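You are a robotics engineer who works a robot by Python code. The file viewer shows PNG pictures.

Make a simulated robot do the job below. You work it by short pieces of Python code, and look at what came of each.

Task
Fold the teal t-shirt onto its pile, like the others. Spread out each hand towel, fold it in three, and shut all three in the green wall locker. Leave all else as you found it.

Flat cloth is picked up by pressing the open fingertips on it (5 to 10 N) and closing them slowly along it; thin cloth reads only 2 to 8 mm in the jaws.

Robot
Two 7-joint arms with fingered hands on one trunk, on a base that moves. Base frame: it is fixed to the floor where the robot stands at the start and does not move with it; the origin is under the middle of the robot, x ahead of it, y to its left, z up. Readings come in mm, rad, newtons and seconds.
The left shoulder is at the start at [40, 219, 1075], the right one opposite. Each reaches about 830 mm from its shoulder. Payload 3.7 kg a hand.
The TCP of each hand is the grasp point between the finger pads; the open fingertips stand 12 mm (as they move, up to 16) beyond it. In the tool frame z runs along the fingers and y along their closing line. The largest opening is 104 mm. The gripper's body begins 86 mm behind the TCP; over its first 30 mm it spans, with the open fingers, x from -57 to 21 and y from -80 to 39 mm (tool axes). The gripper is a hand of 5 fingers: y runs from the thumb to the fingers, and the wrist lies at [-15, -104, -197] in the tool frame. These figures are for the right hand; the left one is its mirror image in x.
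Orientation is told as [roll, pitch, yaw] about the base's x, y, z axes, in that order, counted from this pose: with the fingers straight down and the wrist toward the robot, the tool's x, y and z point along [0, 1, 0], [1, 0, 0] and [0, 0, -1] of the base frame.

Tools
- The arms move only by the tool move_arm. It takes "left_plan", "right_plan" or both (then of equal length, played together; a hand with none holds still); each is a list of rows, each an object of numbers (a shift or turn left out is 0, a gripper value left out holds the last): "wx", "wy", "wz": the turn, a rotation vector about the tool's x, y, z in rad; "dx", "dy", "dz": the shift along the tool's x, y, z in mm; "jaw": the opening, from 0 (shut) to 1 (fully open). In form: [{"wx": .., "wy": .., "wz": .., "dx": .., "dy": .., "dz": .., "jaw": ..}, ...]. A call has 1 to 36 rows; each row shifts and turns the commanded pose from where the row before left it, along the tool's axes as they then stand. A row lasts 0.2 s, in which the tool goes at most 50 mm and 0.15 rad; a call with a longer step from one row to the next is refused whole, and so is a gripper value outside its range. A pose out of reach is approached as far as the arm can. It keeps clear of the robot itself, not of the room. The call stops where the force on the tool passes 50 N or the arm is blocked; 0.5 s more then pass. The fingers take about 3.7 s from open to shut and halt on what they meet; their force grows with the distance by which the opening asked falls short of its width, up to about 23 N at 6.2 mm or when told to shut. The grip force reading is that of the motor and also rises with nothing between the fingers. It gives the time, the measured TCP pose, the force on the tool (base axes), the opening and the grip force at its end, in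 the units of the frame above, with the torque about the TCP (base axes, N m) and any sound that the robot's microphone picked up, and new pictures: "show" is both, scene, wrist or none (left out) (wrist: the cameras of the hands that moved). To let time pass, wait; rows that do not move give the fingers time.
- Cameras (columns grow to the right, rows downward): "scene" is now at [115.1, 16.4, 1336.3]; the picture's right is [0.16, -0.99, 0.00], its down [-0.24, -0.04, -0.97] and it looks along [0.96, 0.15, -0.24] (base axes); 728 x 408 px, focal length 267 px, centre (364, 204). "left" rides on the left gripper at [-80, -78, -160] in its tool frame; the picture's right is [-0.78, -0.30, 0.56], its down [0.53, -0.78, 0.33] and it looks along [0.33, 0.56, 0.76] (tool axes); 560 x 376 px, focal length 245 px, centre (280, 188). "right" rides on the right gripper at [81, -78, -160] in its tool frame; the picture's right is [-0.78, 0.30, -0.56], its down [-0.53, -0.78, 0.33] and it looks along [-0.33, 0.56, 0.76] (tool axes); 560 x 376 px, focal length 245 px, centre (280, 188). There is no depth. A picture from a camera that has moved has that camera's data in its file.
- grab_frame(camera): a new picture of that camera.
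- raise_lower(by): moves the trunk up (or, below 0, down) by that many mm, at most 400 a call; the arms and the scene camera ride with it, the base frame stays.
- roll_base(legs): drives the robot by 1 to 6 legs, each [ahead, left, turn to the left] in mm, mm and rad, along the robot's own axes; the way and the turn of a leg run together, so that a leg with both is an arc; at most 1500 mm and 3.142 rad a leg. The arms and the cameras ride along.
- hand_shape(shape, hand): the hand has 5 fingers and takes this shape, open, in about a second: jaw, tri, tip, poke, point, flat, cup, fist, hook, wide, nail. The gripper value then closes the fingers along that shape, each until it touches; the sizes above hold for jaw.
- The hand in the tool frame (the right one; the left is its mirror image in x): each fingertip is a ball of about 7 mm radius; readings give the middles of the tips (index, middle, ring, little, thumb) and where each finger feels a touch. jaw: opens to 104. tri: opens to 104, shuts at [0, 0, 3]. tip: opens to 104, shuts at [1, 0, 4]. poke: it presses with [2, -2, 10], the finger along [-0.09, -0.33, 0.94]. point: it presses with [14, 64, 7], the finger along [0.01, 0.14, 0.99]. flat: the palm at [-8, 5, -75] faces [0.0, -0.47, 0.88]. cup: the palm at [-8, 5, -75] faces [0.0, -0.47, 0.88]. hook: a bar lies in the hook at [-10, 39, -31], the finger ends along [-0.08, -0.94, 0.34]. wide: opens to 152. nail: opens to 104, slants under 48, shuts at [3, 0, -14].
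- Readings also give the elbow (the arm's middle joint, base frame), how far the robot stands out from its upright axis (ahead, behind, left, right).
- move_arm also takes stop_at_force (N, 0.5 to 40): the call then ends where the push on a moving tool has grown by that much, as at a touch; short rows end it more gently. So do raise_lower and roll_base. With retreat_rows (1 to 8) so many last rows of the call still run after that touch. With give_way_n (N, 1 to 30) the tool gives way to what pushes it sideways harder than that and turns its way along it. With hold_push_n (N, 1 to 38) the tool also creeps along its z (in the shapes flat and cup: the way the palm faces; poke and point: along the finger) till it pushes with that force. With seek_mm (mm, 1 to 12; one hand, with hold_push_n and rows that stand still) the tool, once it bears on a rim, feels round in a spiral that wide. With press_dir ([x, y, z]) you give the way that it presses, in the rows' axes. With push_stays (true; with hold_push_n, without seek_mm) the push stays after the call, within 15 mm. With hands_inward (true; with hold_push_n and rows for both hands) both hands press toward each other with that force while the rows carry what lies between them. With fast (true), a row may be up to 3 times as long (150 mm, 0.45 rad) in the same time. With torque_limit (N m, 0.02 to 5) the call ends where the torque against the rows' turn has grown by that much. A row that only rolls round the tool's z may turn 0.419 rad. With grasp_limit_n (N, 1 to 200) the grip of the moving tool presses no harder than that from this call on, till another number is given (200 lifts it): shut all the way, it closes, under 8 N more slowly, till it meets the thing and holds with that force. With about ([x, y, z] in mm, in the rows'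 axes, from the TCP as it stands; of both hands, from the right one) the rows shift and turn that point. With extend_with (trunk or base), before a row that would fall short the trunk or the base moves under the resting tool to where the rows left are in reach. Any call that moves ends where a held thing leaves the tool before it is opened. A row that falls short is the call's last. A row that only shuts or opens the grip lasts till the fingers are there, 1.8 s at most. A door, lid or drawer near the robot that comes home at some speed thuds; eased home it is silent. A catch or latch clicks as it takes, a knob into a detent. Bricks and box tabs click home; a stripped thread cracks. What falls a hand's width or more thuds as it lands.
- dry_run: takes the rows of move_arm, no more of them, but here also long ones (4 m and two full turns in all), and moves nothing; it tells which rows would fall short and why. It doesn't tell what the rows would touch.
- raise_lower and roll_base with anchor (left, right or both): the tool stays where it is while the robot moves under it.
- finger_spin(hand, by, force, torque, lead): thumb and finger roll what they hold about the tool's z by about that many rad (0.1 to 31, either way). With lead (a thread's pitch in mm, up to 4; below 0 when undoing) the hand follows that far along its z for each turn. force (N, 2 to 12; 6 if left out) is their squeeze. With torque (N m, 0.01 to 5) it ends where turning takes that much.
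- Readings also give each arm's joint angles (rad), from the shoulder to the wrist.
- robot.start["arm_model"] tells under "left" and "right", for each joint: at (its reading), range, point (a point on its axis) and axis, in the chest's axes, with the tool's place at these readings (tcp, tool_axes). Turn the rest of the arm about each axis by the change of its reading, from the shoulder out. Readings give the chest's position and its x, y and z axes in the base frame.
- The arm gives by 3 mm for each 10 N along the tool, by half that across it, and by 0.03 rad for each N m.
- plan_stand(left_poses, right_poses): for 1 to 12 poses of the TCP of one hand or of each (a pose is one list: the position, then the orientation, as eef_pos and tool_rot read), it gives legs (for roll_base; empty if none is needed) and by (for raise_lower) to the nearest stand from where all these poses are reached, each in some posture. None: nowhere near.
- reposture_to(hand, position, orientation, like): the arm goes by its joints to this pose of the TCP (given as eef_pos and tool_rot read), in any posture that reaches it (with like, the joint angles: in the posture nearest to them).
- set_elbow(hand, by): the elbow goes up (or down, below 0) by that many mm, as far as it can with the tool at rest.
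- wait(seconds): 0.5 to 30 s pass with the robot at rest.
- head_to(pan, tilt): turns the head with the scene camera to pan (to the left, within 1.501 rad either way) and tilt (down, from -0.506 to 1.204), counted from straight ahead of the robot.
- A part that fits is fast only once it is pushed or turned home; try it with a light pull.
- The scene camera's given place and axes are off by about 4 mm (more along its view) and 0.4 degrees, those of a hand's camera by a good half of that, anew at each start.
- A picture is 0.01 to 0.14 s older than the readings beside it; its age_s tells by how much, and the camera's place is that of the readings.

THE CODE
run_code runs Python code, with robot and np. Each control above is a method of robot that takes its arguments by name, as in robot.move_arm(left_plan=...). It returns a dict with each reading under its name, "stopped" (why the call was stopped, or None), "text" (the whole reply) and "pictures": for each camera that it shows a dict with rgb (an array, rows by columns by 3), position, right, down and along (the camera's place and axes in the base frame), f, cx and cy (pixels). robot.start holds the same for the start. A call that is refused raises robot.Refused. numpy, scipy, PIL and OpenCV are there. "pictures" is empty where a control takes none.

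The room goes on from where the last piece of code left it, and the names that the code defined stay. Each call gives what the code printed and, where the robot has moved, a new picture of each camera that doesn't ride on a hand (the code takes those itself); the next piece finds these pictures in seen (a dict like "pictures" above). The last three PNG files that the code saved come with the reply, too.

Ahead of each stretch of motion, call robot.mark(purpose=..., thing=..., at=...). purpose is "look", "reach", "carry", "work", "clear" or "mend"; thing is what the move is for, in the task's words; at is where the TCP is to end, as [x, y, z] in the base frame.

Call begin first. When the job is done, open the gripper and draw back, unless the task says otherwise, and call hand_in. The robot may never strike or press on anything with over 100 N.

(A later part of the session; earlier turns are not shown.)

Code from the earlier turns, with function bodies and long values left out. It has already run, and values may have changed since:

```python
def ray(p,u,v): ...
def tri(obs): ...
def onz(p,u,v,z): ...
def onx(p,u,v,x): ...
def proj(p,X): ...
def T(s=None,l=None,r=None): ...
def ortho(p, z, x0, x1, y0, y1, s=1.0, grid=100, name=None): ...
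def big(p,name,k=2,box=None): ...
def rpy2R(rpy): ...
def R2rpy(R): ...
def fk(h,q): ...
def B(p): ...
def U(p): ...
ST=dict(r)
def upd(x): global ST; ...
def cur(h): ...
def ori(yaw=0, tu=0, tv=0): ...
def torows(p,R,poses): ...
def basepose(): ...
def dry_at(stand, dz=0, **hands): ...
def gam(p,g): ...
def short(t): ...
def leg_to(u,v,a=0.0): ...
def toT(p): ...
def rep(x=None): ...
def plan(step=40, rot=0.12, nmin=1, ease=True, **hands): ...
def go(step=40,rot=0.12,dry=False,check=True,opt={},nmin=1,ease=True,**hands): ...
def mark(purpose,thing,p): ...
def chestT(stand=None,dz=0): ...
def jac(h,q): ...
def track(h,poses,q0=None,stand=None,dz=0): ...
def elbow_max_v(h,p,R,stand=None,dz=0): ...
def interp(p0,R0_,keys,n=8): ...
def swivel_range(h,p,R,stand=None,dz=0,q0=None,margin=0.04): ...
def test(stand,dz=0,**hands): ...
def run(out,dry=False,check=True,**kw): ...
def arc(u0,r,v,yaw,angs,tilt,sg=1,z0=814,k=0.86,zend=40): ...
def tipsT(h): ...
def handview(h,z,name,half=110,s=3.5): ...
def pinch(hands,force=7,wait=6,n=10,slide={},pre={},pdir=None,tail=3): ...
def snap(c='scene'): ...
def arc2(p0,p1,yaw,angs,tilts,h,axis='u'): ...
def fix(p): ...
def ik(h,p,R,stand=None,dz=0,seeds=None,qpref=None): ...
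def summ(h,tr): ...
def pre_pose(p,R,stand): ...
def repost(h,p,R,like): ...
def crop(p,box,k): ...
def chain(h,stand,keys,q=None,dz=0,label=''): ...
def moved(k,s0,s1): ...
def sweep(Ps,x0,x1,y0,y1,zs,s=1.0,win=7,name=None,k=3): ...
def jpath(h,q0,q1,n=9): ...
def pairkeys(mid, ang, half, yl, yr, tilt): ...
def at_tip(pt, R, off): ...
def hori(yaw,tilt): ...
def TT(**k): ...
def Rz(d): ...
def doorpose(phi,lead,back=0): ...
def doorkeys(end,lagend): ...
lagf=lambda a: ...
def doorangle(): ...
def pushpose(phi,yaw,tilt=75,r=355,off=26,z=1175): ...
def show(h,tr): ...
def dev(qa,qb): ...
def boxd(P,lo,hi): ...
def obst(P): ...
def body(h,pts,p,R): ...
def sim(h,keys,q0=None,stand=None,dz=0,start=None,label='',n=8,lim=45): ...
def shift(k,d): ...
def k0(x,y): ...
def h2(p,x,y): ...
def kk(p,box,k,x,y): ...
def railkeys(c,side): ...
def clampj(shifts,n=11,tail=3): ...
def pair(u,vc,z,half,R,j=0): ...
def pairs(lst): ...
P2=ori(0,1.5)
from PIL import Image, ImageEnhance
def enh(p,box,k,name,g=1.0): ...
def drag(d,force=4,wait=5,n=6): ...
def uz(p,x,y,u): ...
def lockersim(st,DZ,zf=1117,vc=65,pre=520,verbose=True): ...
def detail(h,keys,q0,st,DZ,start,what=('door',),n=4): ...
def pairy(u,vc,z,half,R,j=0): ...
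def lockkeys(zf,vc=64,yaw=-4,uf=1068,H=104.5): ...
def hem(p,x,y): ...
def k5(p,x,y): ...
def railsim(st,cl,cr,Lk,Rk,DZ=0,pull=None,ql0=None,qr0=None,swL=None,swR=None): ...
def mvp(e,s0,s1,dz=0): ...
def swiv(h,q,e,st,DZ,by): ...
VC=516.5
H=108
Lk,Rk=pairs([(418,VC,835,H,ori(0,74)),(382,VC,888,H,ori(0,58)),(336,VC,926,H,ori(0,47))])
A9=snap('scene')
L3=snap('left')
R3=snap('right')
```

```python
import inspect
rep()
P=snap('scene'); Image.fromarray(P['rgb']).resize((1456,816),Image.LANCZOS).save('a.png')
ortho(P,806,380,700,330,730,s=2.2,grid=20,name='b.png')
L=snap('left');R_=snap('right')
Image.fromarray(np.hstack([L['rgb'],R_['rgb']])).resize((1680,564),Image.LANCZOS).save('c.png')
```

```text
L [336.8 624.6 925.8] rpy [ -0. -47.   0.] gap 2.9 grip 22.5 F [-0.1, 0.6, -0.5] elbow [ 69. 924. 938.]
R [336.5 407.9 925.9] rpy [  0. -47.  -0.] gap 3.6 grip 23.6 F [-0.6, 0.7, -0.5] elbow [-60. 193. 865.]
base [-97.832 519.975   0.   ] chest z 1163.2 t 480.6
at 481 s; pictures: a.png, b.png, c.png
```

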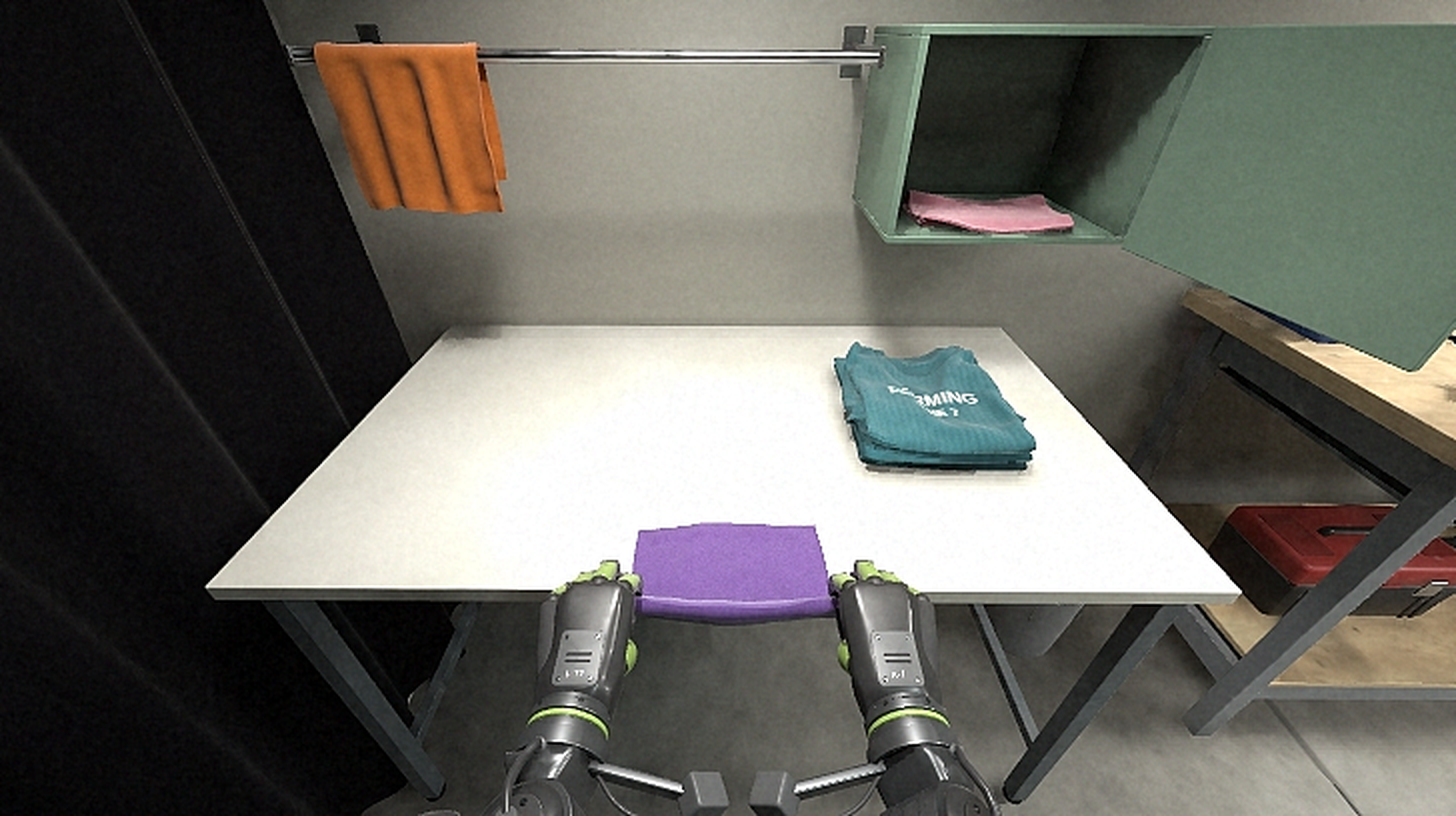

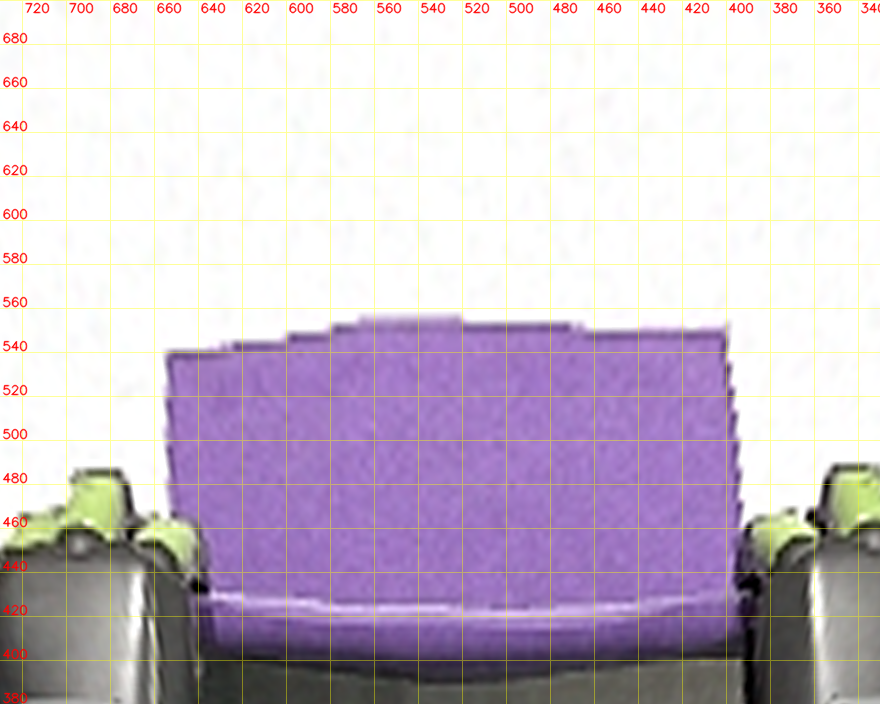

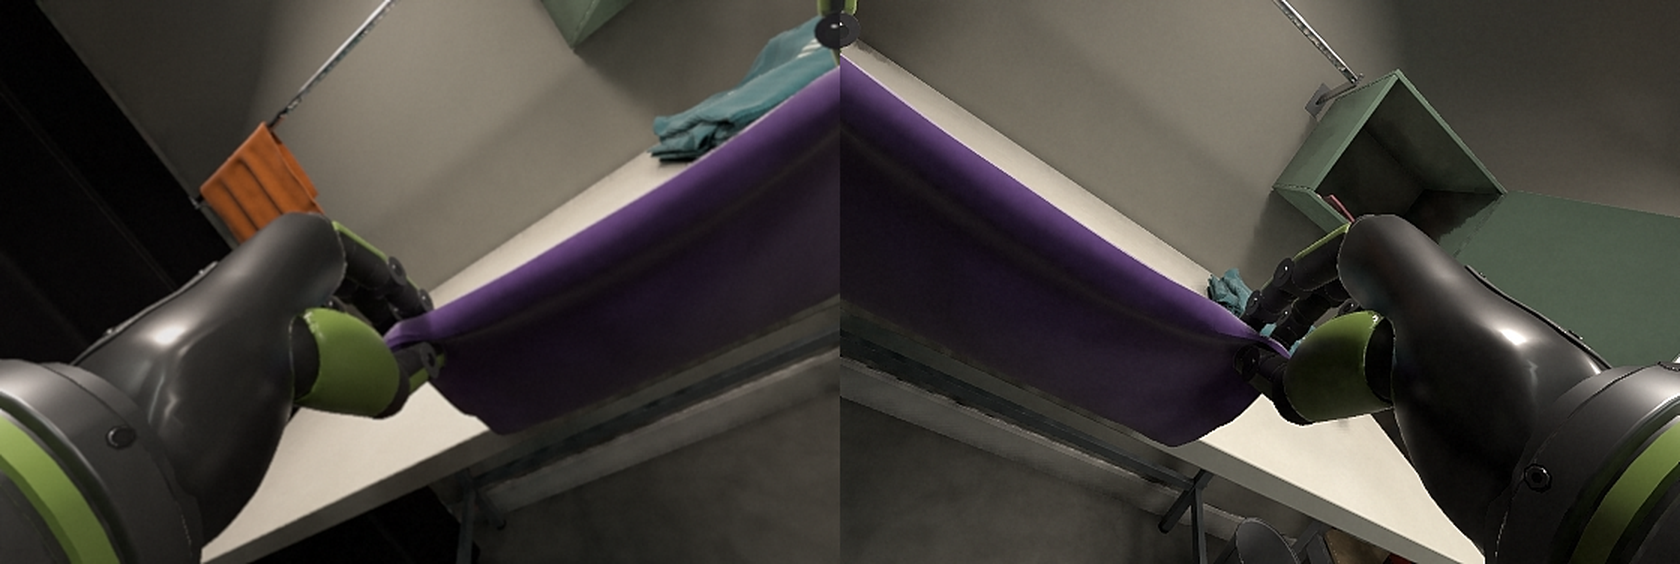

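```python
VC=516.5;H=108
Lk,Rk=pairs([(392,VC,941,H,ori(0,30)),(435,VC+3,920,H,ori(0,16)),(478,VC+5,877,H,ori(0,2)),(514,VC+7,839,H,ori(0,-10))])
sim('left',Lk,label='L');sim('right',Rk,label='R')
mark('work','purple hand towel',Rk[-1][0])
x=go(step=16,left=Lk,right=Rk)
P=snap('scene')
ortho(P,812,380,700,330,730,s=2.2,grid=20,name='b.png')
L=snap('left');R_=snap('right')
Image.fromarray(np.hstack([L['rgb'],R_['rgb']])).resize((1680,564),Image.LANCZOS).save('c.png')
```

```text
L   left err 0.001 margins [1.67 0.7  1.33 0.16 2.18 0.49 1.68] q_end [ 1.02  0.3  -0.94  1.21  0.62 -1.38  0.69] elbow end [ 210.  818. 1012.] max v 923.0 min z 941.0
       near: {}
R   right err 0.001 margins [1.14 0.45 1.91 0.15 2.16 0.45 2.15] q_end [ 0.82  0.05 -0.44  1.21  0.19 -1.51  0.39] elbow end [187. 293. 961.] max v 293.0 min z 864.0
       near: {}
    left joints allow a turn about the tool's z of: [1.222, -1.222] / right joints allow a turn about the tool's z of: [1.222, -1.222] / stops so far: 1
L [514.  630.7 839.1] rpy [ 0. 10.  0.] gap 2.5 grip 22.4 F [-0.1, -0.3, -0.1] elbow [ 209.  819. 1009.]
R [514.5 414.7 838.2] rpy [ 0. 10. -0.] gap 2.5 grip 22.7 F [-0.9, 1.7, 0.0] elbow [196. 265. 971.]
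base [-97.836 519.875   0.   ] chest z 1162.2 t 484.3
at 484 s; pictures: scene, b.png, c.png
```

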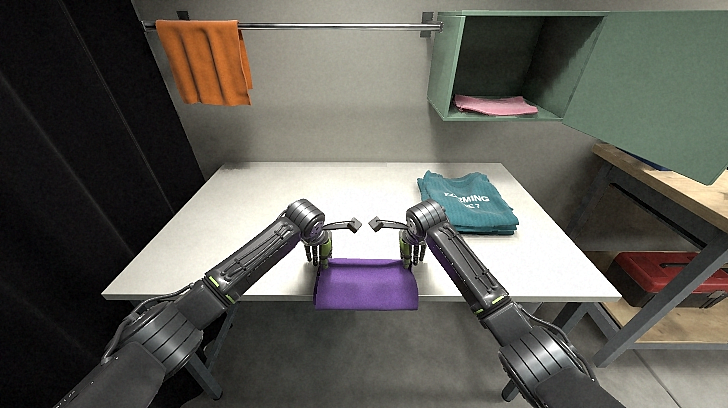

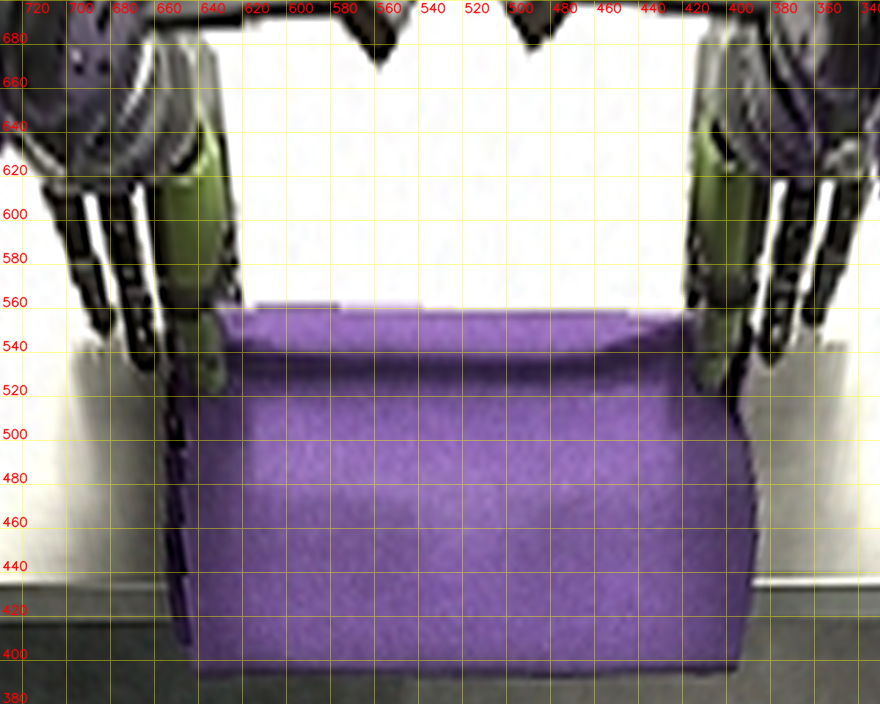

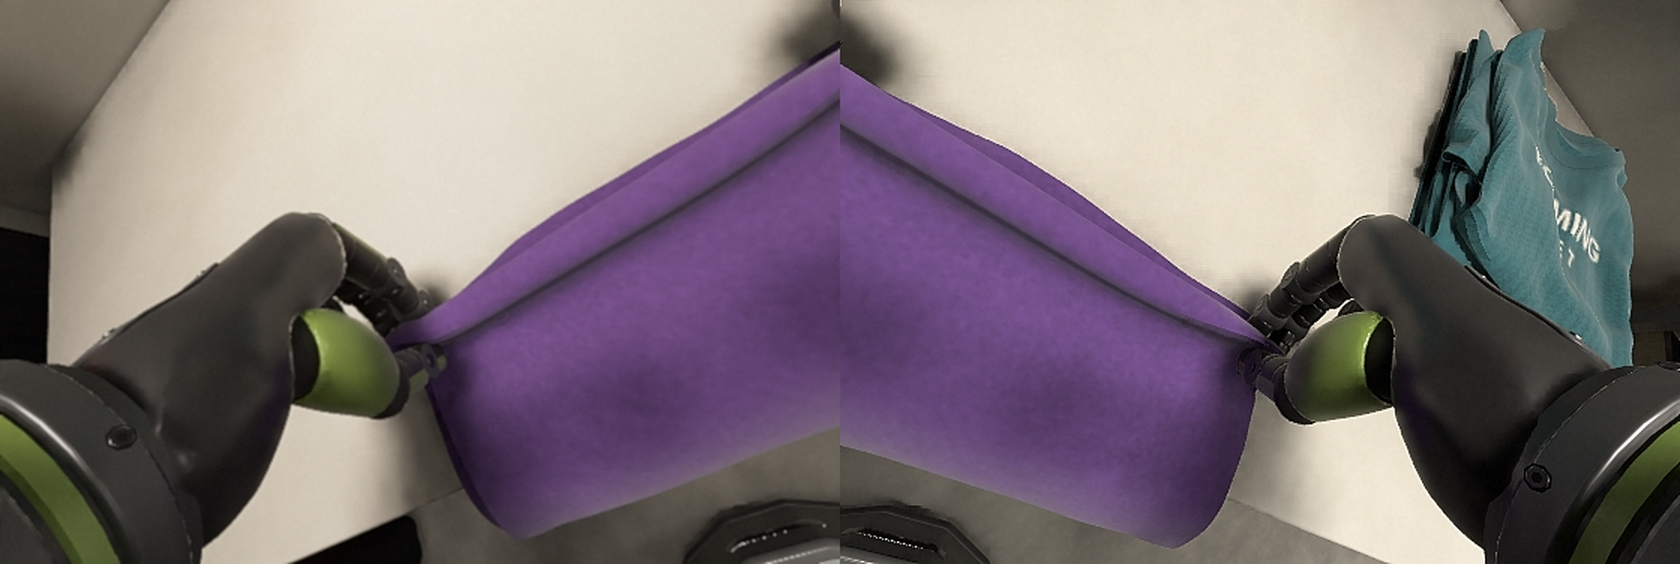

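```python
Lk,Rk=pairs([(526,VC+7,839,H,ori(0,-10),0.15),(541,VC+7,841,H,ori(0,-10),0.32)])
mark('clear','purple hand towel',Rk[-1][0])
x=go(step=6,nmin=6,ease=False,left=Lk,right=Rk)
P=snap('scene')
ortho(P,815,380,700,330,730,s=2.2,grid=20,name='b.png')
L=snap('left');R_=snap('right')
Image.fromarray(np.hstack([L['rgb'],R_['rgb']])).resize((1680,564),Image.LANCZOS).save('c.png')
```

```text
left joints allow a turn about the tool's z of: [1.047, -1.047] / right joints allow a turn about the tool's z of: [1.047, -1.047] / stops so far: 1
L [540.4 631.9 840.5] rpy [ 0. 10.  0.] gap 32.1 grip 0.1 F [0.2, 0.8, -0.2] elbow [ 221.  800. 1022.]
R [540.8 415.4 841.2] rpy [ 0. 10. -0.] gap 32.9 grip 0.1 F [-0.6, 1.2, -0.3] elbow [210. 278. 990.]
base [-97.832 519.975   0.   ] chest z 1162.2 t 486.7
at 487 s; pictures: scene, b.png, c.png
```

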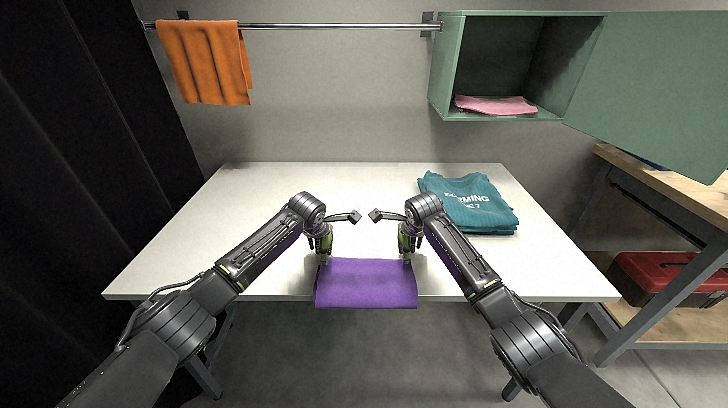

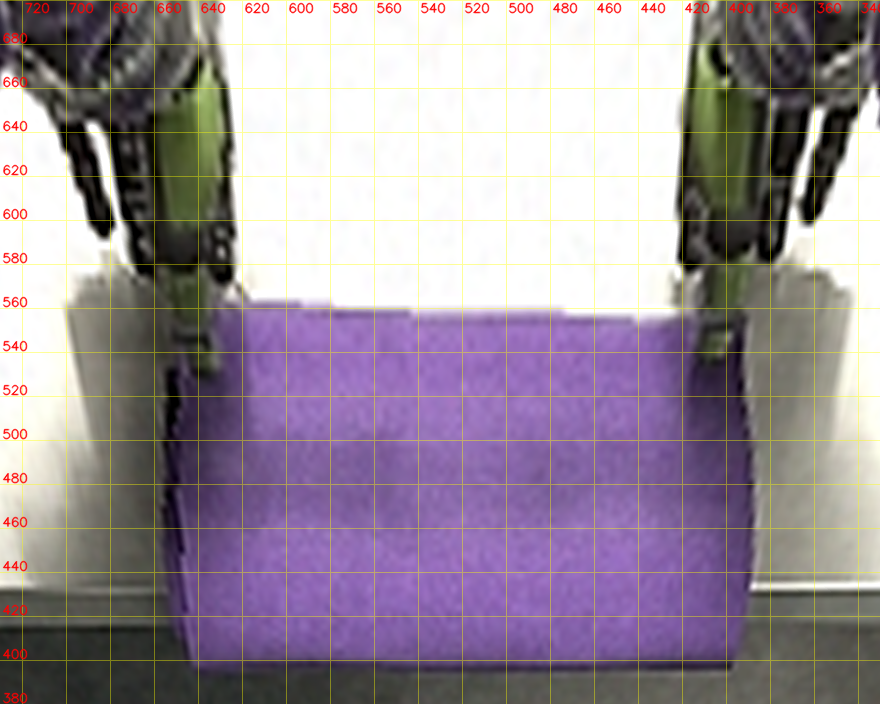

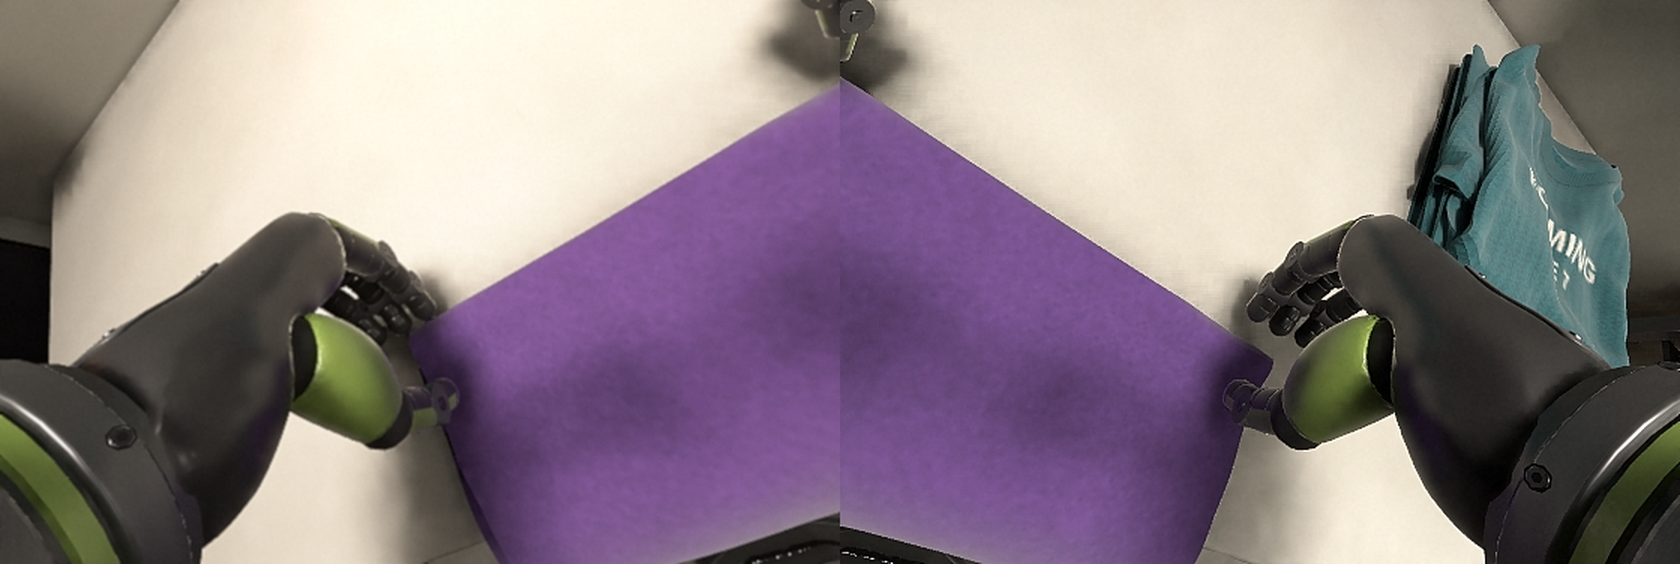

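```python
VC=522.5;H=108
Lk,Rk=pairs([(528,VC,862,H,ori(0,-6),0.4),(450,VC,862,H,ori(0,8),0.6),(404,VC,836,H,ori(0,22),0.65),(394,VC,816,H,ori(0,50),0.65),(408,VC,807,H,ori(0,72),0.62)])
sim('left',Lk,label='L');sim('right',Rk,label='R')
mark('reach','purple hand towel',np.array([428,VC-H,804]))
x=go(step=26,left=Lk,right=Rk)
P=snap('scene')
ortho(P,815,340,660,330,730,s=2.2,grid=20,name='b.png')
L=snap('left');R_=snap('right')
Image.fromarray(np.hstack([L['rgb'],R_['rgb']])).resize((1680,564),Image.LANCZOS).save('c.png')
```

```text
L   left err 0.002 margins [1.48 0.64 1.32 0.48 1.28 0.6  0.87] q_end [ 0.34  0.48 -1.25  1.5  -1.58 -1.24  2.13] elbow end [ 46. 870. 893.] max v 908.0 min z 893.0
       near: {}
R   right err 0.002 margins [1.17 0.51 1.7  0.49 0.99 0.52 0.84] q_end [ 0.11  0.35 -0.87  1.5  -1.87 -0.98  2.17] elbow end [-11. 206. 863.] max v 280.0 min z 862.0
       near: {}
    left joints allow a turn about the tool's z of: [4.887, -2.094] / right joints allow a turn about the tool's z of: [1.571, -1.222] / stops so far: 1
L [407.9 630.8 806.8] rpy [ -0. -72.  -0.] gap 64.8 grip 0.0 F [-0.3, 0.8, -0.4] elbow [ 45. 871. 893.]
R [407.2 413.6 807.4] rpy [ -1. -72.   2.] gap 65.2 grip 0.1 F [-0.7, 0.5, 0.1] elbow [-12. 203. 865.]
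base [-97.832 519.975   0.   ] chest z 1163.2 t 490.2
at 490 s; pictures: scene, b.png, c.png
```

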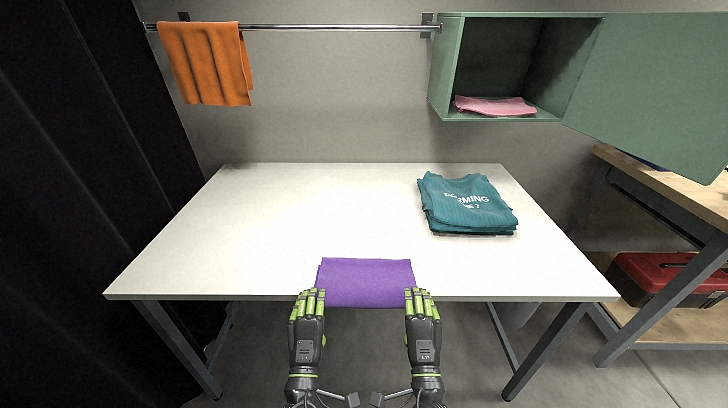

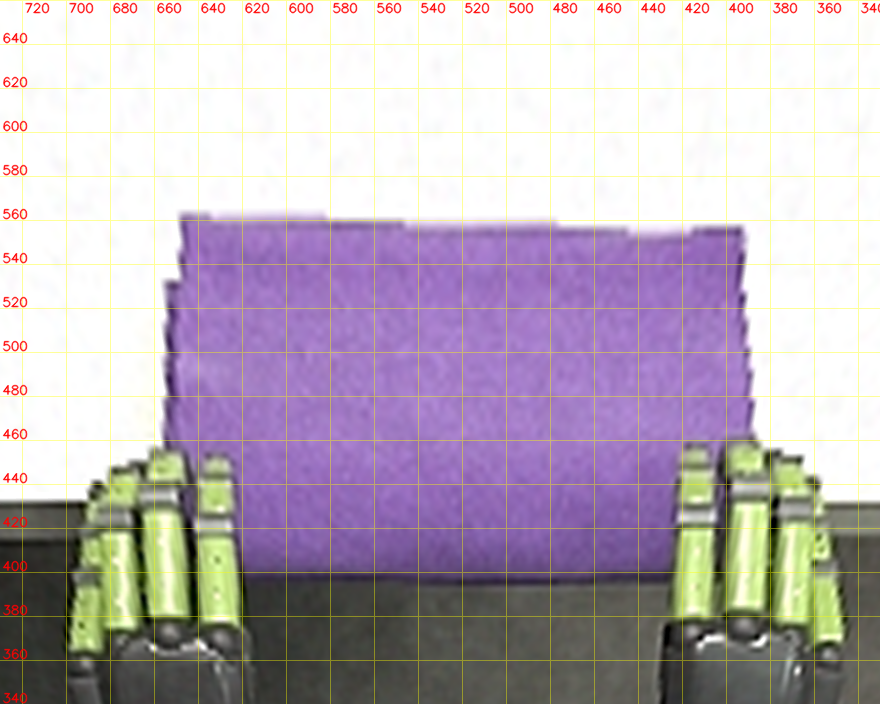

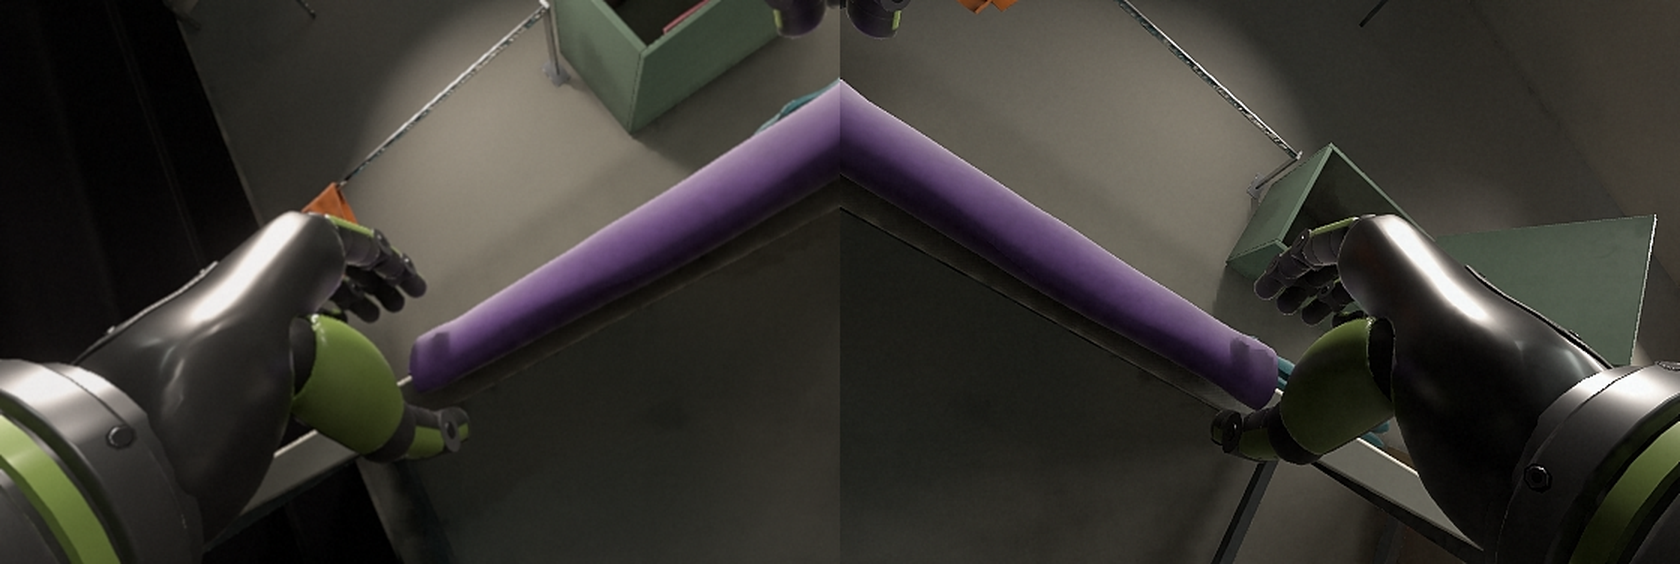

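```python
Lk=[(np.array([431,VC+H,804.]),ori(0,80),0.55)];Rk=[(np.array([428,VC-H,804.]),ori(0,80),0.55)]
x=go(step=10,left=Lk,right=Rk)
x=clampj({'left':[0,0,0],'right':[0,0,0]},n=8,tail=2)
for k in ST:
    if 'fingertips' in k: print(k,ST[k])
P=snap('scene')
ortho(P,815,340,660,330,730,s=2.2,grid=20,name='b.png')
L=snap('left');R_=snap('right')
Image.fromarray(np.hstack([L['rgb'],R_['rgb']])).resize((1680,564),Image.LANCZOS).save('c.png')
```

```text
left joints allow a turn about the tool's z of: [1.571, -1.396] / right joints allow a turn about the tool's z of: [1.396, -2.443] / stops so far: 1
L [431.5 630.8 804.3] rpy [  0. -80.  -0.] gap 56.0 grip 0.0 F [-0.1, 0.5, -0.2] elbow [ 65. 844. 890.]
R [429.  413.8 803.6] rpy [  1. -80.  -0.] gap 57.4 grip 0.1 F [-0.6, 0.8, 0.4] elbow [ 20. 221. 866.]
base [-97.732 519.971   0.   ] chest z 1163.5 t 491.2
    left_mean force: [-0.37, 0.6, 0.62] / right_mean force: [-0.88, 0.58, 0.38] / left joints allow a turn about the tool's z of: [1.571, -1.396] / right joints allow a turn about the tool's z of: [1.396, -2.443] / stops so far: 1
L [430.7 630.7 804.8] rpy [  0. -80.  -0.] gap 11.0 grip 22.9 F [-0.6, 0.4, 1.8] elbow [ 65. 844. 890.]
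R [428.4 413.6 803.7] rpy [  0. -80.  -0.] gap 8.4 grip 23.1 F [-1.1, 0.3, 1.9] elbow [ 20. 221. 866.]
base [-97.836 519.875   0.   ] chest z 1163.2 t 495.0
left_fingertips [[-6.1, 14.4, 3.6], [10.6, 14.5, 2.9], [26.8, 8.9, 0.5], [43.0, 11.7, -10.8], [-2.2, -3.2, -0.5]]
right_fingertips [[8.3, 14.1, 4.4], [-11.0, 12.6, 3.6], [-27.9, 7.0, -0.2], [-43.5, 8.0, -12.1], [0.8, -4.8, 1.6]]
at 495 s; pictures: scene, b.png, c.png
```

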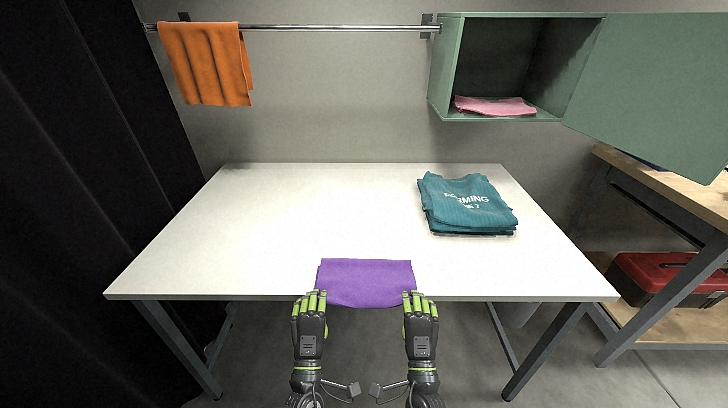

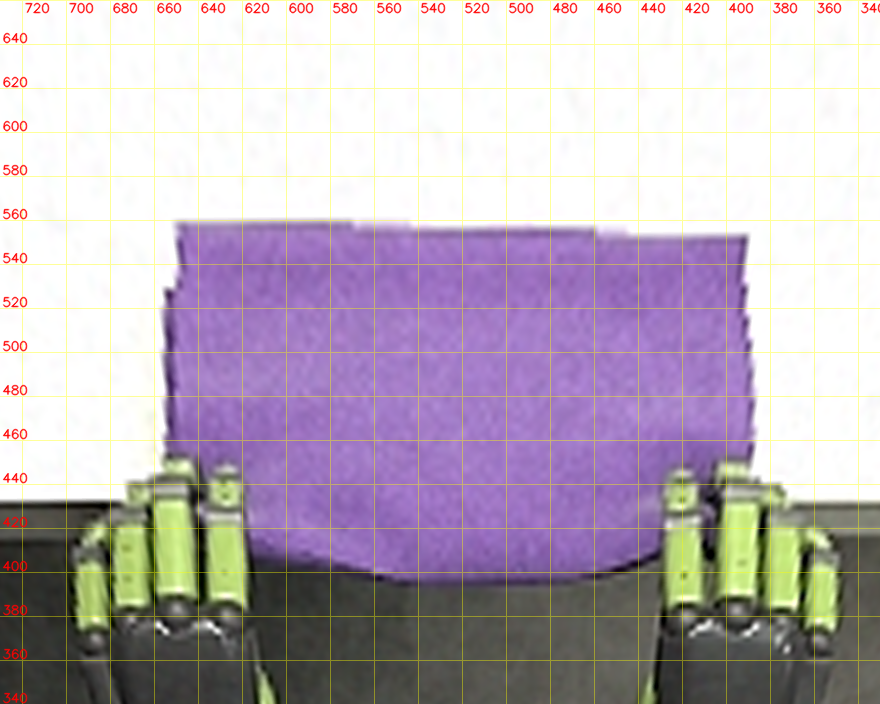

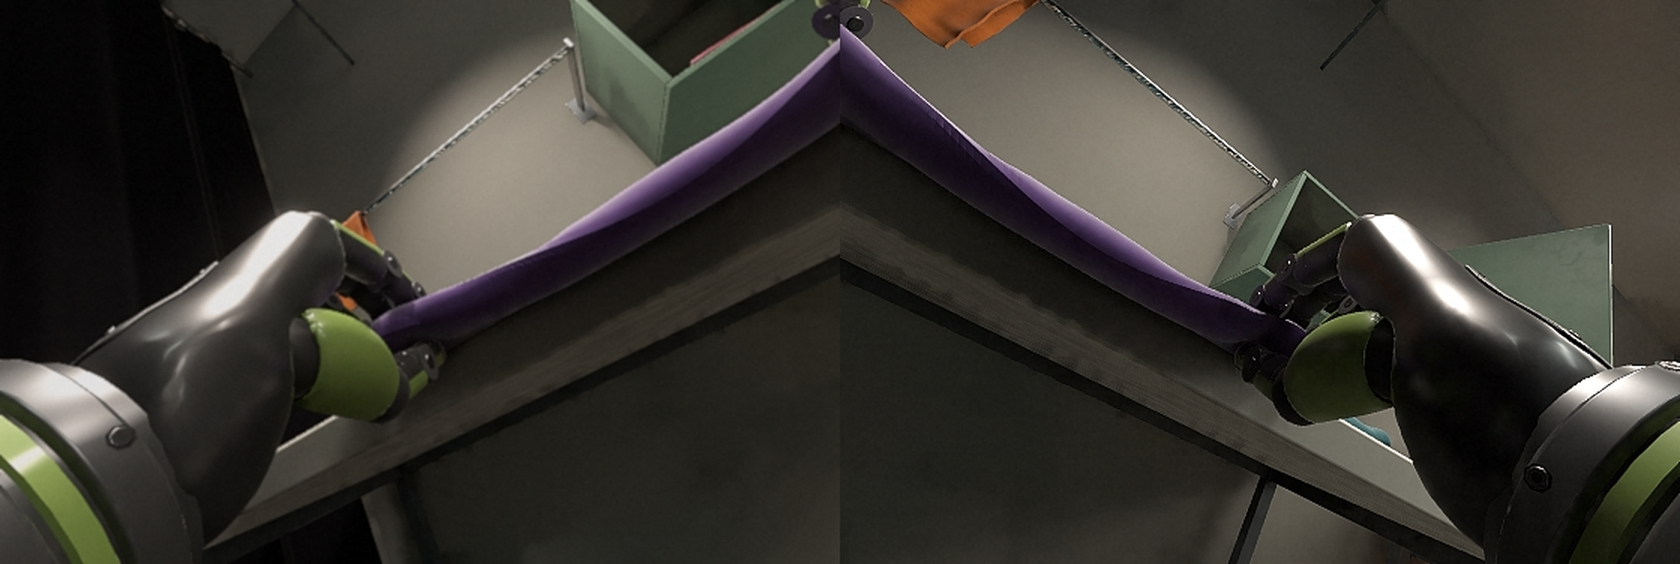

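```python
H=106.5
Lk,Rk=pairs([(433,VC,828,108,ori(0,78)),(468,VC,878,107,ori(0,74)),(500,VC-3,945,106.5,ori(0,72)),(495,VC-35,1090,106,ori(0,74)),(467,430,1297,105.5,hori(-4,78))])
ql,el=sim('left',Lk,label='lift ');qr,er=sim('right',Rk,label='lift ')
s0=basepose(); st=(278,192,0.0)
qr2,E=swiv('right',qr,er,s0,0,-68); print(qr2.round(2),E.round())
el2=mvp(el,s0,st);er2=mvp(er,s0,st)
def lock2(zf,vc=64,yaw=-4,uf=1085,H=105.5):
    return pairs([(885,vc+6,zf+150,H,hori(yaw,78)),(980,vc,zf+148,H,hori(yaw,78)),(uf,vc,zf+140,H,hori(yaw,77)),(uf-32,vc,zf+110,H,hori(yaw,70)),(uf-70,vc,zf+72,H,hori(yaw,60)),(uf-100,vc,zf+42,H,hori(yaw,52)),(uf-118,vc,zf+26,H,hori(yaw,47))])
K=lock2(1147)
for qq in (qr,qr2):
    sim('right',K[1],q0=qq,stand=st,start=er2,label='lock ',lim=60)
sim('left',K[0],q0=ql,stand=st,start=el2,label='lock ',lim=60)
for r in detail('right',K[1],qr2,st,0,er2,what=('door','lockT','lockB','lockR'),n=2): print(r)
for r in detail('left',K[0],ql,st,0,el2,what=('lockL','lockT','lockB'),n=2): print(r)
```

```text
lift    left err 0.002 margins [1.56 0.63 1.3  0.49 1.15 0.68 0.71] q_end [ 1.17  0.22 -0.88  2.   -0.48 -1.25  0.96] elbow end [ 235.  795. 1054.] max v 876.0 min z 891.0
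       near: {'table': (35, 'thumb')}
lift    right err 0.001 margins [1.35 0.69 1.65 0.33 0.85 0.89 0.65] q_end [ 0.94  0.53 -0.48  2.18 -0.27 -1.1   0.78] elbow end [ 177.  149. 1013.] max v 223.0 min z 866.0
       near: {'table': (35, 'thumb')}
[ 0.77 -0.06 -0.05  2.18 -0.16 -0.95  0.03] [178. 320. 952.]
lock    right err 0.002 margins [1.71 0.63 1.96 0.35 2.3  0.91 2.04] q_end [ 1.1   0.57 -0.61  1.67  0.18 -1.09  0.7 ] elbow end [ 569. -188. 1054.] max v -91.0 min z 1014.0
       near: {'door': (-63, 'fore'), 'lockR': (14, 'fing'), 'lockB': (39, 'thumb'), 'lockT': (12, 'fing')}
lock    right err 0.002 margins [1.75 0.36 2.52 0.35 2.72 0.87 2.95] q_end [ 0.93  0.02  0.02  1.67 -0.04 -1.14  0.01] elbow end [584. -34. 990.] max v -11.0 min z 953.0
       near: {'door': (6, 'wrist'), 'lockR': (14, 'fing'), 'lockB': (39, 'thumb'), 'lockT': (12, 'fing')}
lock    left err 0.002 margins [1.47 0.25 1.66 0.54 1.9  0.77 1.3 ] q_end [ 1.25  0.05 -0.86  1.42 -0.09 -1.19  0.88] elbow end [ 624.  413. 1077.] max v 464.0 min z 1055.0
       near: {'lockL': (-8, 'wrist'), 'lockB': (39, 'thumb'), 'lockT': (12, 'fing'), 'rail': (31, 'fing')}
([864, -19, 1297], [559, -22, 957], {'door': (40, 'fing'), 'lockT': (51, 'fing'), 'lockB': (157, 'thumb'), 'lockR': (76, 'fing')}, [0.8, -0.01, -0.02, 2.1, -0.11, -0.89, 0.03], 0.0)
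([885, -36, 1297], [564, -35, 962], {'door': (22, 'fing'), 'lockT': (33, 'fing'), 'lockB': (146, 'thumb'), 'lockR': (49, 'fing')}, [0.82, 0.03, 0.01, 2.02, -0.06, -0.83, 0.03], 0.0)
([932, -38, 1296], [576, -36, 978], {'door': (18, 'fing'), 'lockT': (12, 'fing'), 'lockB': (130, 'thumb'), 'lockR': (19, 'fing')}, [0.88, 0.03, 0.01, 1.82, -0.06, -0.7, 0.03], 0.0)
([980, -42, 1295], [589, -36, 999], {'door': (19, 'wrist'), 'lockT': (12, 'fing'), 'lockB': (115, 'wrist'), 'lockR': (15, 'fing')}, [0.96, 0.03, 0.02, 1.61, -0.06, -0.56, 0.04], 0.0)
([1032, -42, 1291], [605, -33, 1028], {'door': (12, 'wrist'), 'lockT': (16, 'fing'), 'lockB': (78, 'wrist'), 'lockR': (15, 'fing')}, [1.07, 0.02, 0.02, 1.34, -0.08, -0.41, 0.05], 0.0)
([1085, -42, 1287], [622, -29, 1071], {'door': (5, 'wrist'), 'lockT': (20, 'fing'), 'lockB': (52, 'wrist'), 'lockR': (15, 'fing')}, [1.21, 0.01, 0.05, 1.0, -0.12, -0.22, 0.05], 0.001)
([1069, -42, 1272], [615, -31, 1052], {'door': (8, 'wrist'), 'lockT': (33, 'fing'), 'lockB': (58, 'wrist'), 'lockR': (15, 'fing')}, [1.15, 0.01, 0.03, 1.14, -0.1, -0.36, 0.05], 0.0)
([1053, -42, 1257], [609, -33, 1036], {'door': (11, 'wrist'), 'lockT': (46, 'fing'), 'lockB': (65, 'wrist'), 'lockR': (15, 'fing')}, [1.09, 0.02, 0.02, 1.25, -0.08, -0.48, 0.05], 0.0)
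([1034, -42, 1238], [602, -34, 1021], {'door': (13, 'wrist'), 'lockT': (63, 'fing'), 'lockB': (78, 'wrist'), 'lockR': (14, 'fing')}, [1.04, 0.02, 0.02, 1.38, -0.07, -0.64, 0.04], 0.0)
([1015, -42, 1219], [595, -35, 1009], {'door': (16, 'wrist'), 'lockT': (79, 'knuck'), 'lockB': (70, 'thumb'), 'lockR': (14, 'fing')}, [1.0, 0.03, 0.02, 1.48, -0.06, -0.79, 0.03], 0.0)
([1000, -42, 1204], [591, -35, 1001], {'door': (18, 'wrist'), 'lockT': (91, 'knuck'), 'lockB': (59, 'thumb'), 'lockR': (14, 'fing')}, [0.97, 0.03, 0.02, 1.55, -0.05, -0.9, 0.03], 0.0)
([985, -42, 1189], [587, -36, 995], {'door': (19, 'wrist'), 'lockT': (103, 'knuck'), 'lockB': (49, 'thumb'), 'lockR': (13, 'fing')}, [0.95, 0.03, 0.02, 1.61, -0.04, -1.01, 0.03], 0.0)
([976, -42, 1181], [585, -36, 992], {'door': (20, 'wrist'), 'lockT': (109, 'knuck'), 'lockB': (44, 'thumb'), 'lockR': (13, 'fing')}, [0.94, 0.03, 0.02, 1.64, -0.04, -1.07, 0.02], 0.001)
([967, -42, 1173], [584, -36, 990], {'door': (21, 'wrist'), 'lockT': (115, 'knuck'), 'lockB': (39, 'thumb'), 'lockR': (13, 'fing')}, [0.93, 0.03, 0.02, 1.67, -0.04, -1.14, 0.02], 0.001)
([864, 192, 1297], [615, 453, 1059], {'lockL': (52, 'fing'), 'lockT': (52, 'fing'), 'lockB': (157, 'thumb')}, [1.19, 0.18, -0.89, 1.89, -0.51, -1.2, 0.99], 0.0)
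([885, 176, 1297], [619, 438, 1065], {'lockL': (37, 'fing'), 'lockT': (34, 'fing'), 'lockB': (146, 'thumb')}, [1.21, 0.13, -0.91, 1.78, -0.54, -1.15, 1.03], 0.0)
([932, 172, 1296], [622, 429, 1075], {'lockL': (12, 'fing'), 'lockT': (11, 'fing'), 'lockB': (130, 'thumb')}, [1.25, 0.1, -0.9, 1.58, -0.56, -1.01, 1.11], 0.0)
([980, 170, 1295], [627, 414, 1090], {'lockL': (11, 'knuck'), 'lockT': (12, 'fing'), 'lockB': (114, 'wrist')}, [1.29, 0.05, -0.89, 1.35, -0.62, -0.87, 1.21], 0.0)
([1032, 170, 1291], [631, 390, 1112], {'lockL': (11, 'knuck'), 'lockT': (16, 'fing'), 'lockB': (77, 'wrist')}, [1.36, -0.02, -0.88, 1.05, -0.71, -0.71, 1.35], 0.001)
([1085, 170, 1287], [629, 348, 1154], {'lockL': (-7, 'wrist'), 'lockT': (20, 'fing'), 'lockB': (52, 'wrist')}, [1.5, -0.15, -0.87, 0.58, -0.97, -0.51, 1.7], 0.001)
([1069, 170, 1272], [630, 364, 1128], {'lockL': (4, 'wrist'), 'lockT': (33, 'fing'), 'lockB': (57, 'wrist')}, [1.41, -0.1, -0.82, 0.79, -0.76, -0.58, 1.4], 0.0)
([1053, 170, 1257], [629, 376, 1111], {'lockL': (12, 'knuck'), 'lockT': (46, 'fing'), 'lockB': (64, 'wrist')}, [1.36, -0.07, -0.81, 0.95, -0.6, -0.67, 1.22], 0.0)
([1034, 170, 1238], [628, 388, 1097], {'lockL': (12, 'knuck'), 'lockT': (63, 'fing'), 'lockB': (77, 'wrist')}, [1.31, -0.03, -0.82, 1.09, -0.44, -0.78, 1.07], 0.0)
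([1015, 170, 1219], [626, 396, 1087], {'lockL': (12, 'knuck'), 'lockT': (79, 'knuck'), 'lockB': (70, 'thumb')}, [1.28, -0.0, -0.82, 1.21, -0.32, -0.9, 0.97], 0.0)
([1000, 170, 1204], [624, 400, 1080], {'lockL': (13, 'knuck'), 'lockT': (91, 'knuck'), 'lockB': (59, 'thumb')}, [1.26, 0.01, -0.82, 1.29, -0.25, -0.99, 0.92], 0.0)
([985, 170, 1189], [623, 404, 1074], {'lockL': (13, 'knuck'), 'lockT': (103, 'knuck'), 'lockB': (49, 'thumb')}, [1.24, 0.02, -0.82, 1.35, -0.19, -1.08, 0.87], 0.0)
([976, 170, 1181], [622, 405, 1072], {'lockL': (13, 'knuck'), 'lockT': (109, 'knuck'), 'lockB': (44, 'thumb')}, [1.23, 0.02, -0.81, 1.39, -0.15, -1.13, 0.85], 0.0)
([967, 170, 1173], [621, 406, 1069], {'lockL': (13, 'knuck'), 'lockT': (115, 'knuck'), 'lockB': (39, 'thumb')}, [1.22, 0.03, -0.81, 1.42, -0.11, -1.19, 0.83], 0.002)
at 495 s; pictures: none, as the robot has not moved
```

```python
K=lock2(1147,uf=1078)
for st,DZ in [((278,192,0.0),0),((290,192,0.0),0),((290,180,0.0),0),((290,168,0.0),0),((290,180,0.0),50)]:
    print('---',st,DZ)
    el2=mvp(el,s0,st);er2=mvp(er,s0,st)
    sim('right',K[1],q0=qr2,stand=st,dz=DZ,start=er2,label='lock ',lim=60)
    sim('left',K[0],q0=ql,stand=st,dz=DZ,start=el2,label='lock ',lim=60)
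print(ST['text'] if 'text' in ST else '')
```

```text
--- (278, 192, 0.0) 0
lock    right err 0.002 margins [1.78 0.36 2.52 0.35 2.72 0.85 2.95] q_end [ 0.92  0.03  0.02  1.71 -0.04 -1.16  0.01] elbow end [582. -35. 987.] max v -11.0 min z 953.0
       near: {'door': (7, 'wrist'), 'lockR': (14, 'fing'), 'lockB': (40, 'thumb'), 'lockT': (12, 'fing')}
lock    left err 0.002 margins [1.49 0.28 1.66 0.54 1.95 0.77 1.38] q_end [ 1.25  0.06 -0.87  1.45 -0.09 -1.21  0.88] elbow end [ 623.  416. 1076.] max v 464.0 min z 1055.0
       near: {'lockL': (-4, 'wrist'), 'lockB': (40, 'thumb'), 'lockT': (12, 'fing'), 'rail': (31, 'fing')}
--- (290, 192, 0.0) 0
lock    right err 0.002 margins [1.82 0.36 2.52 0.35 2.72 0.82 2.95] q_end [ 0.9   0.03  0.02  1.76 -0.04 -1.19  0.01] elbow end [590. -35. 981.] max v -11.0 min z 953.0
       near: {'door': (7, 'wrist'), 'lockR': (14, 'fing'), 'lockB': (40, 'thumb'), 'lockT': (12, 'fing'), 'pile': (59, 'upper')}
lock    left err 0.002 margins [1.53 0.31 1.66 0.54 2.03 0.75 1.48] q_end [ 1.24  0.07 -0.88  1.51 -0.09 -1.26  0.89] elbow end [ 634.  420. 1073.] max v 464.0 min z 1055.0
       near: {'lockL': (-4, 'wrist'), 'lockB': (40, 'thumb'), 'lockT': (12, 'fing'), 'rail': (31, 'fing')}
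--- (290, 180, 0.0) 0
lock    right err 0.002 margins [1.82 0.35 2.52 0.35 2.71 0.82 2.93] q_end [ 0.9  -0.01  0.02  1.76 -0.07 -1.19  0.02] elbow end [590. -36. 981.] max v -22.0 min z 953.0
       near: {'door': (7, 'wrist'), 'lockR': (14, 'fing'), 'lockB': (40, 'thumb'), 'lockT': (12, 'fing')}
lock    left err 0.002 margins [1.55 0.34 1.67 0.53 2.05 0.75 1.51] q_end [ 1.24  0.11 -0.88  1.54 -0.06 -1.25  0.89] elbow end [ 634.  419. 1073.] max v 453.0 min z 1055.0
       near: {'lockL': (-4, 'wrist'), 'lockB': (40, 'thumb'), 'lockT': (12, 'fing'), 'rail': (31, 'fing')}
--- (290, 168, 0.0) 0
lock    right err 0.002 margins [1.82 0.35 2.52 0.35 2.66 0.82 2.91] q_end [ 0.9  -0.04  0.01  1.76 -0.11 -1.19  0.02] elbow end [590. -38. 981.] max v -32.0 min z 953.0
       near: {'door': (7, 'wrist'), 'lockR': (14, 'fing'), 'lockB': (40, 'thumb'), 'lockT': (12, 'fing')}
lock    left err 0.002 margins [1.56 0.37 1.68 0.53 2.07 0.76 1.54] q_end [ 1.24  0.15 -0.88  1.56 -0.04 -1.25  0.89] elbow end [ 633.  419. 1072.] max v 442.0 min z 1055.0
       near: {'lockL': (-4, 'wrist'), 'lockB': (40, 'thumb'), 'lockT': (12, 'fing'), 'rail': (31, 'fing')}
--- (290, 180, 0.0) 50
lock    right err 0.002 margins [1.76 0.35 2.51 0.32 2.69 0.92 2.92] q_end [ 0.77  0.    0.01  1.78 -0.07 -1.09  0.04] elbow end [564. -39. 999.] max v -22.0 min z 966.0
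       near: {'door': (7, 'wrist'), 'lockR': (14, 'fing'), 'lockB': (40, 'thumb'), 'lockT': (12, 'fing')}
lock    left err 0.002 margins [1.64 0.37 1.62 0.51 1.93 0.8  1.38] q_end [ 1.14  0.14 -0.92  1.56 -0.14 -1.2   0.95] elbow end [ 623.  427. 1094.] max v 463.0 min z 1071.0
       near: {'lockL': (-4, 'wrist'), 'lockB': (40, 'thumb'), 'lockT': (12, 'fing'), 'rail': (31, 'fing')}
time_s: 1.3
left_eef_pos: [439.9, 260.3, 1312.8]
left_tool_rot: [-0.005, -0.002, 0.004]
left_ft_force: [0.1, 0.0, 0.1]
left_wrist_torque: [0.01, 0.01, 0.0]
left_finger_gap: 103.5
left_grip_force: 0.1
left_shape: jaw
left_fingertips: [[-6.4, 57.6, 2.8], [11.6, 58.7, 3.7], [27.0, 59.7, -0.3], [43.0, 57.3, -18.8], [0.3, -59.3, 1.8]]
left_joint angles: [2.368, 0.646, -1.232, 1.183, 1.522, -2.012, 0.552]
left_elbow: [220.1, 395.0, 1268.9]
right_eef_pos: [438.9, -101.8, 1395.9]
right_tool_rot: [-0.002, 0.003, 0.007]
right_ft_force: [-0.1, -0.1, -0.1]
right_wrist_torque: [0.02, -0.04, 0.01]
right_finger_gap: 103.5
right_grip_force: 0.1
right_shape: jaw
right_fingertips: [[6.4, 58.4, 3.2], [-11.3, 59.2, 3.9], [-27.1, 59.3, 0.1], [-43.1, 56.6, -18.2], [0.0, -58.6, 2.2]]
right_joint angles: [2.573, 0.024, -1.297, 0.415, 1.466, -2.011, 0.412]
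right_elbow: [206.1, -208.1, 1344.9]
trunk travel left (down, up): [-312.0, 159.0]
robot x, y, heading: [0.2, -0.6, 0.002]
stands out: [520.0, 390.0, 470.0, 280.0]
chest position: [1.3, 1.1, 1074.3]
chest axes: [[1.0, 0.0, -0.0013], [0.0, 1.0, -0.001], [0.0013, 0.001, 1.0]]
head pan, tilt: [0.649, 0.618]
at 495 s; pictures: none, as the robot has not moved
```

```python
Lk,Rk=pairs([(433,VC,828,108,ori(0,78)),(468,VC,878,107,ori(0,74)),(500,VC-3,945,106.5,ori(0,72)),(495,VC-35,1090,106,ori(0,74)),(467,425,1295,105.5,hori(-2,78))])
mark('carry','purple hand towel',np.array([960,-41,1173.]))
x=go(step=30,left=Lk,right=Rk)
print(ST['right_joint angles'],ST['left_joint angles'])
L=snap('left');R_=snap('right')
Image.fromarray(np.hstack([L['rgb'],R_['rgb']])).resize((1680,564),Image.LANCZOS).save('c.png')
```

```text
left joints allow a turn about the tool's z of: [5.061, -1.222] / right joints allow a turn about the tool's z of: [1.92, -5.236] / stops so far: 1
L [ 467.   530.7 1294.5] rpy [ -0. -78.  -1.] gap 8.2 grip 23.2 F [0.1, 0.5, -0.8] elbow [ 238.  785. 1055.]
R [ 466.7  319.6 1294.6] rpy [  1. -78.  -3.] gap 8.0 grip 23.5 F [-0.4, 0.5, 0.0] elbow [ 172.  137. 1014.]
base [-97.832 519.975   0.   ] chest z 1162.6 t 500.2
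[0.923, 0.578, -0.456, 2.203, -0.22, -1.073, 0.798] [1.18, 0.188, -0.906, 1.99, -0.529, -1.307, 0.948]
at 501 s; pictures: scene, c.png
```

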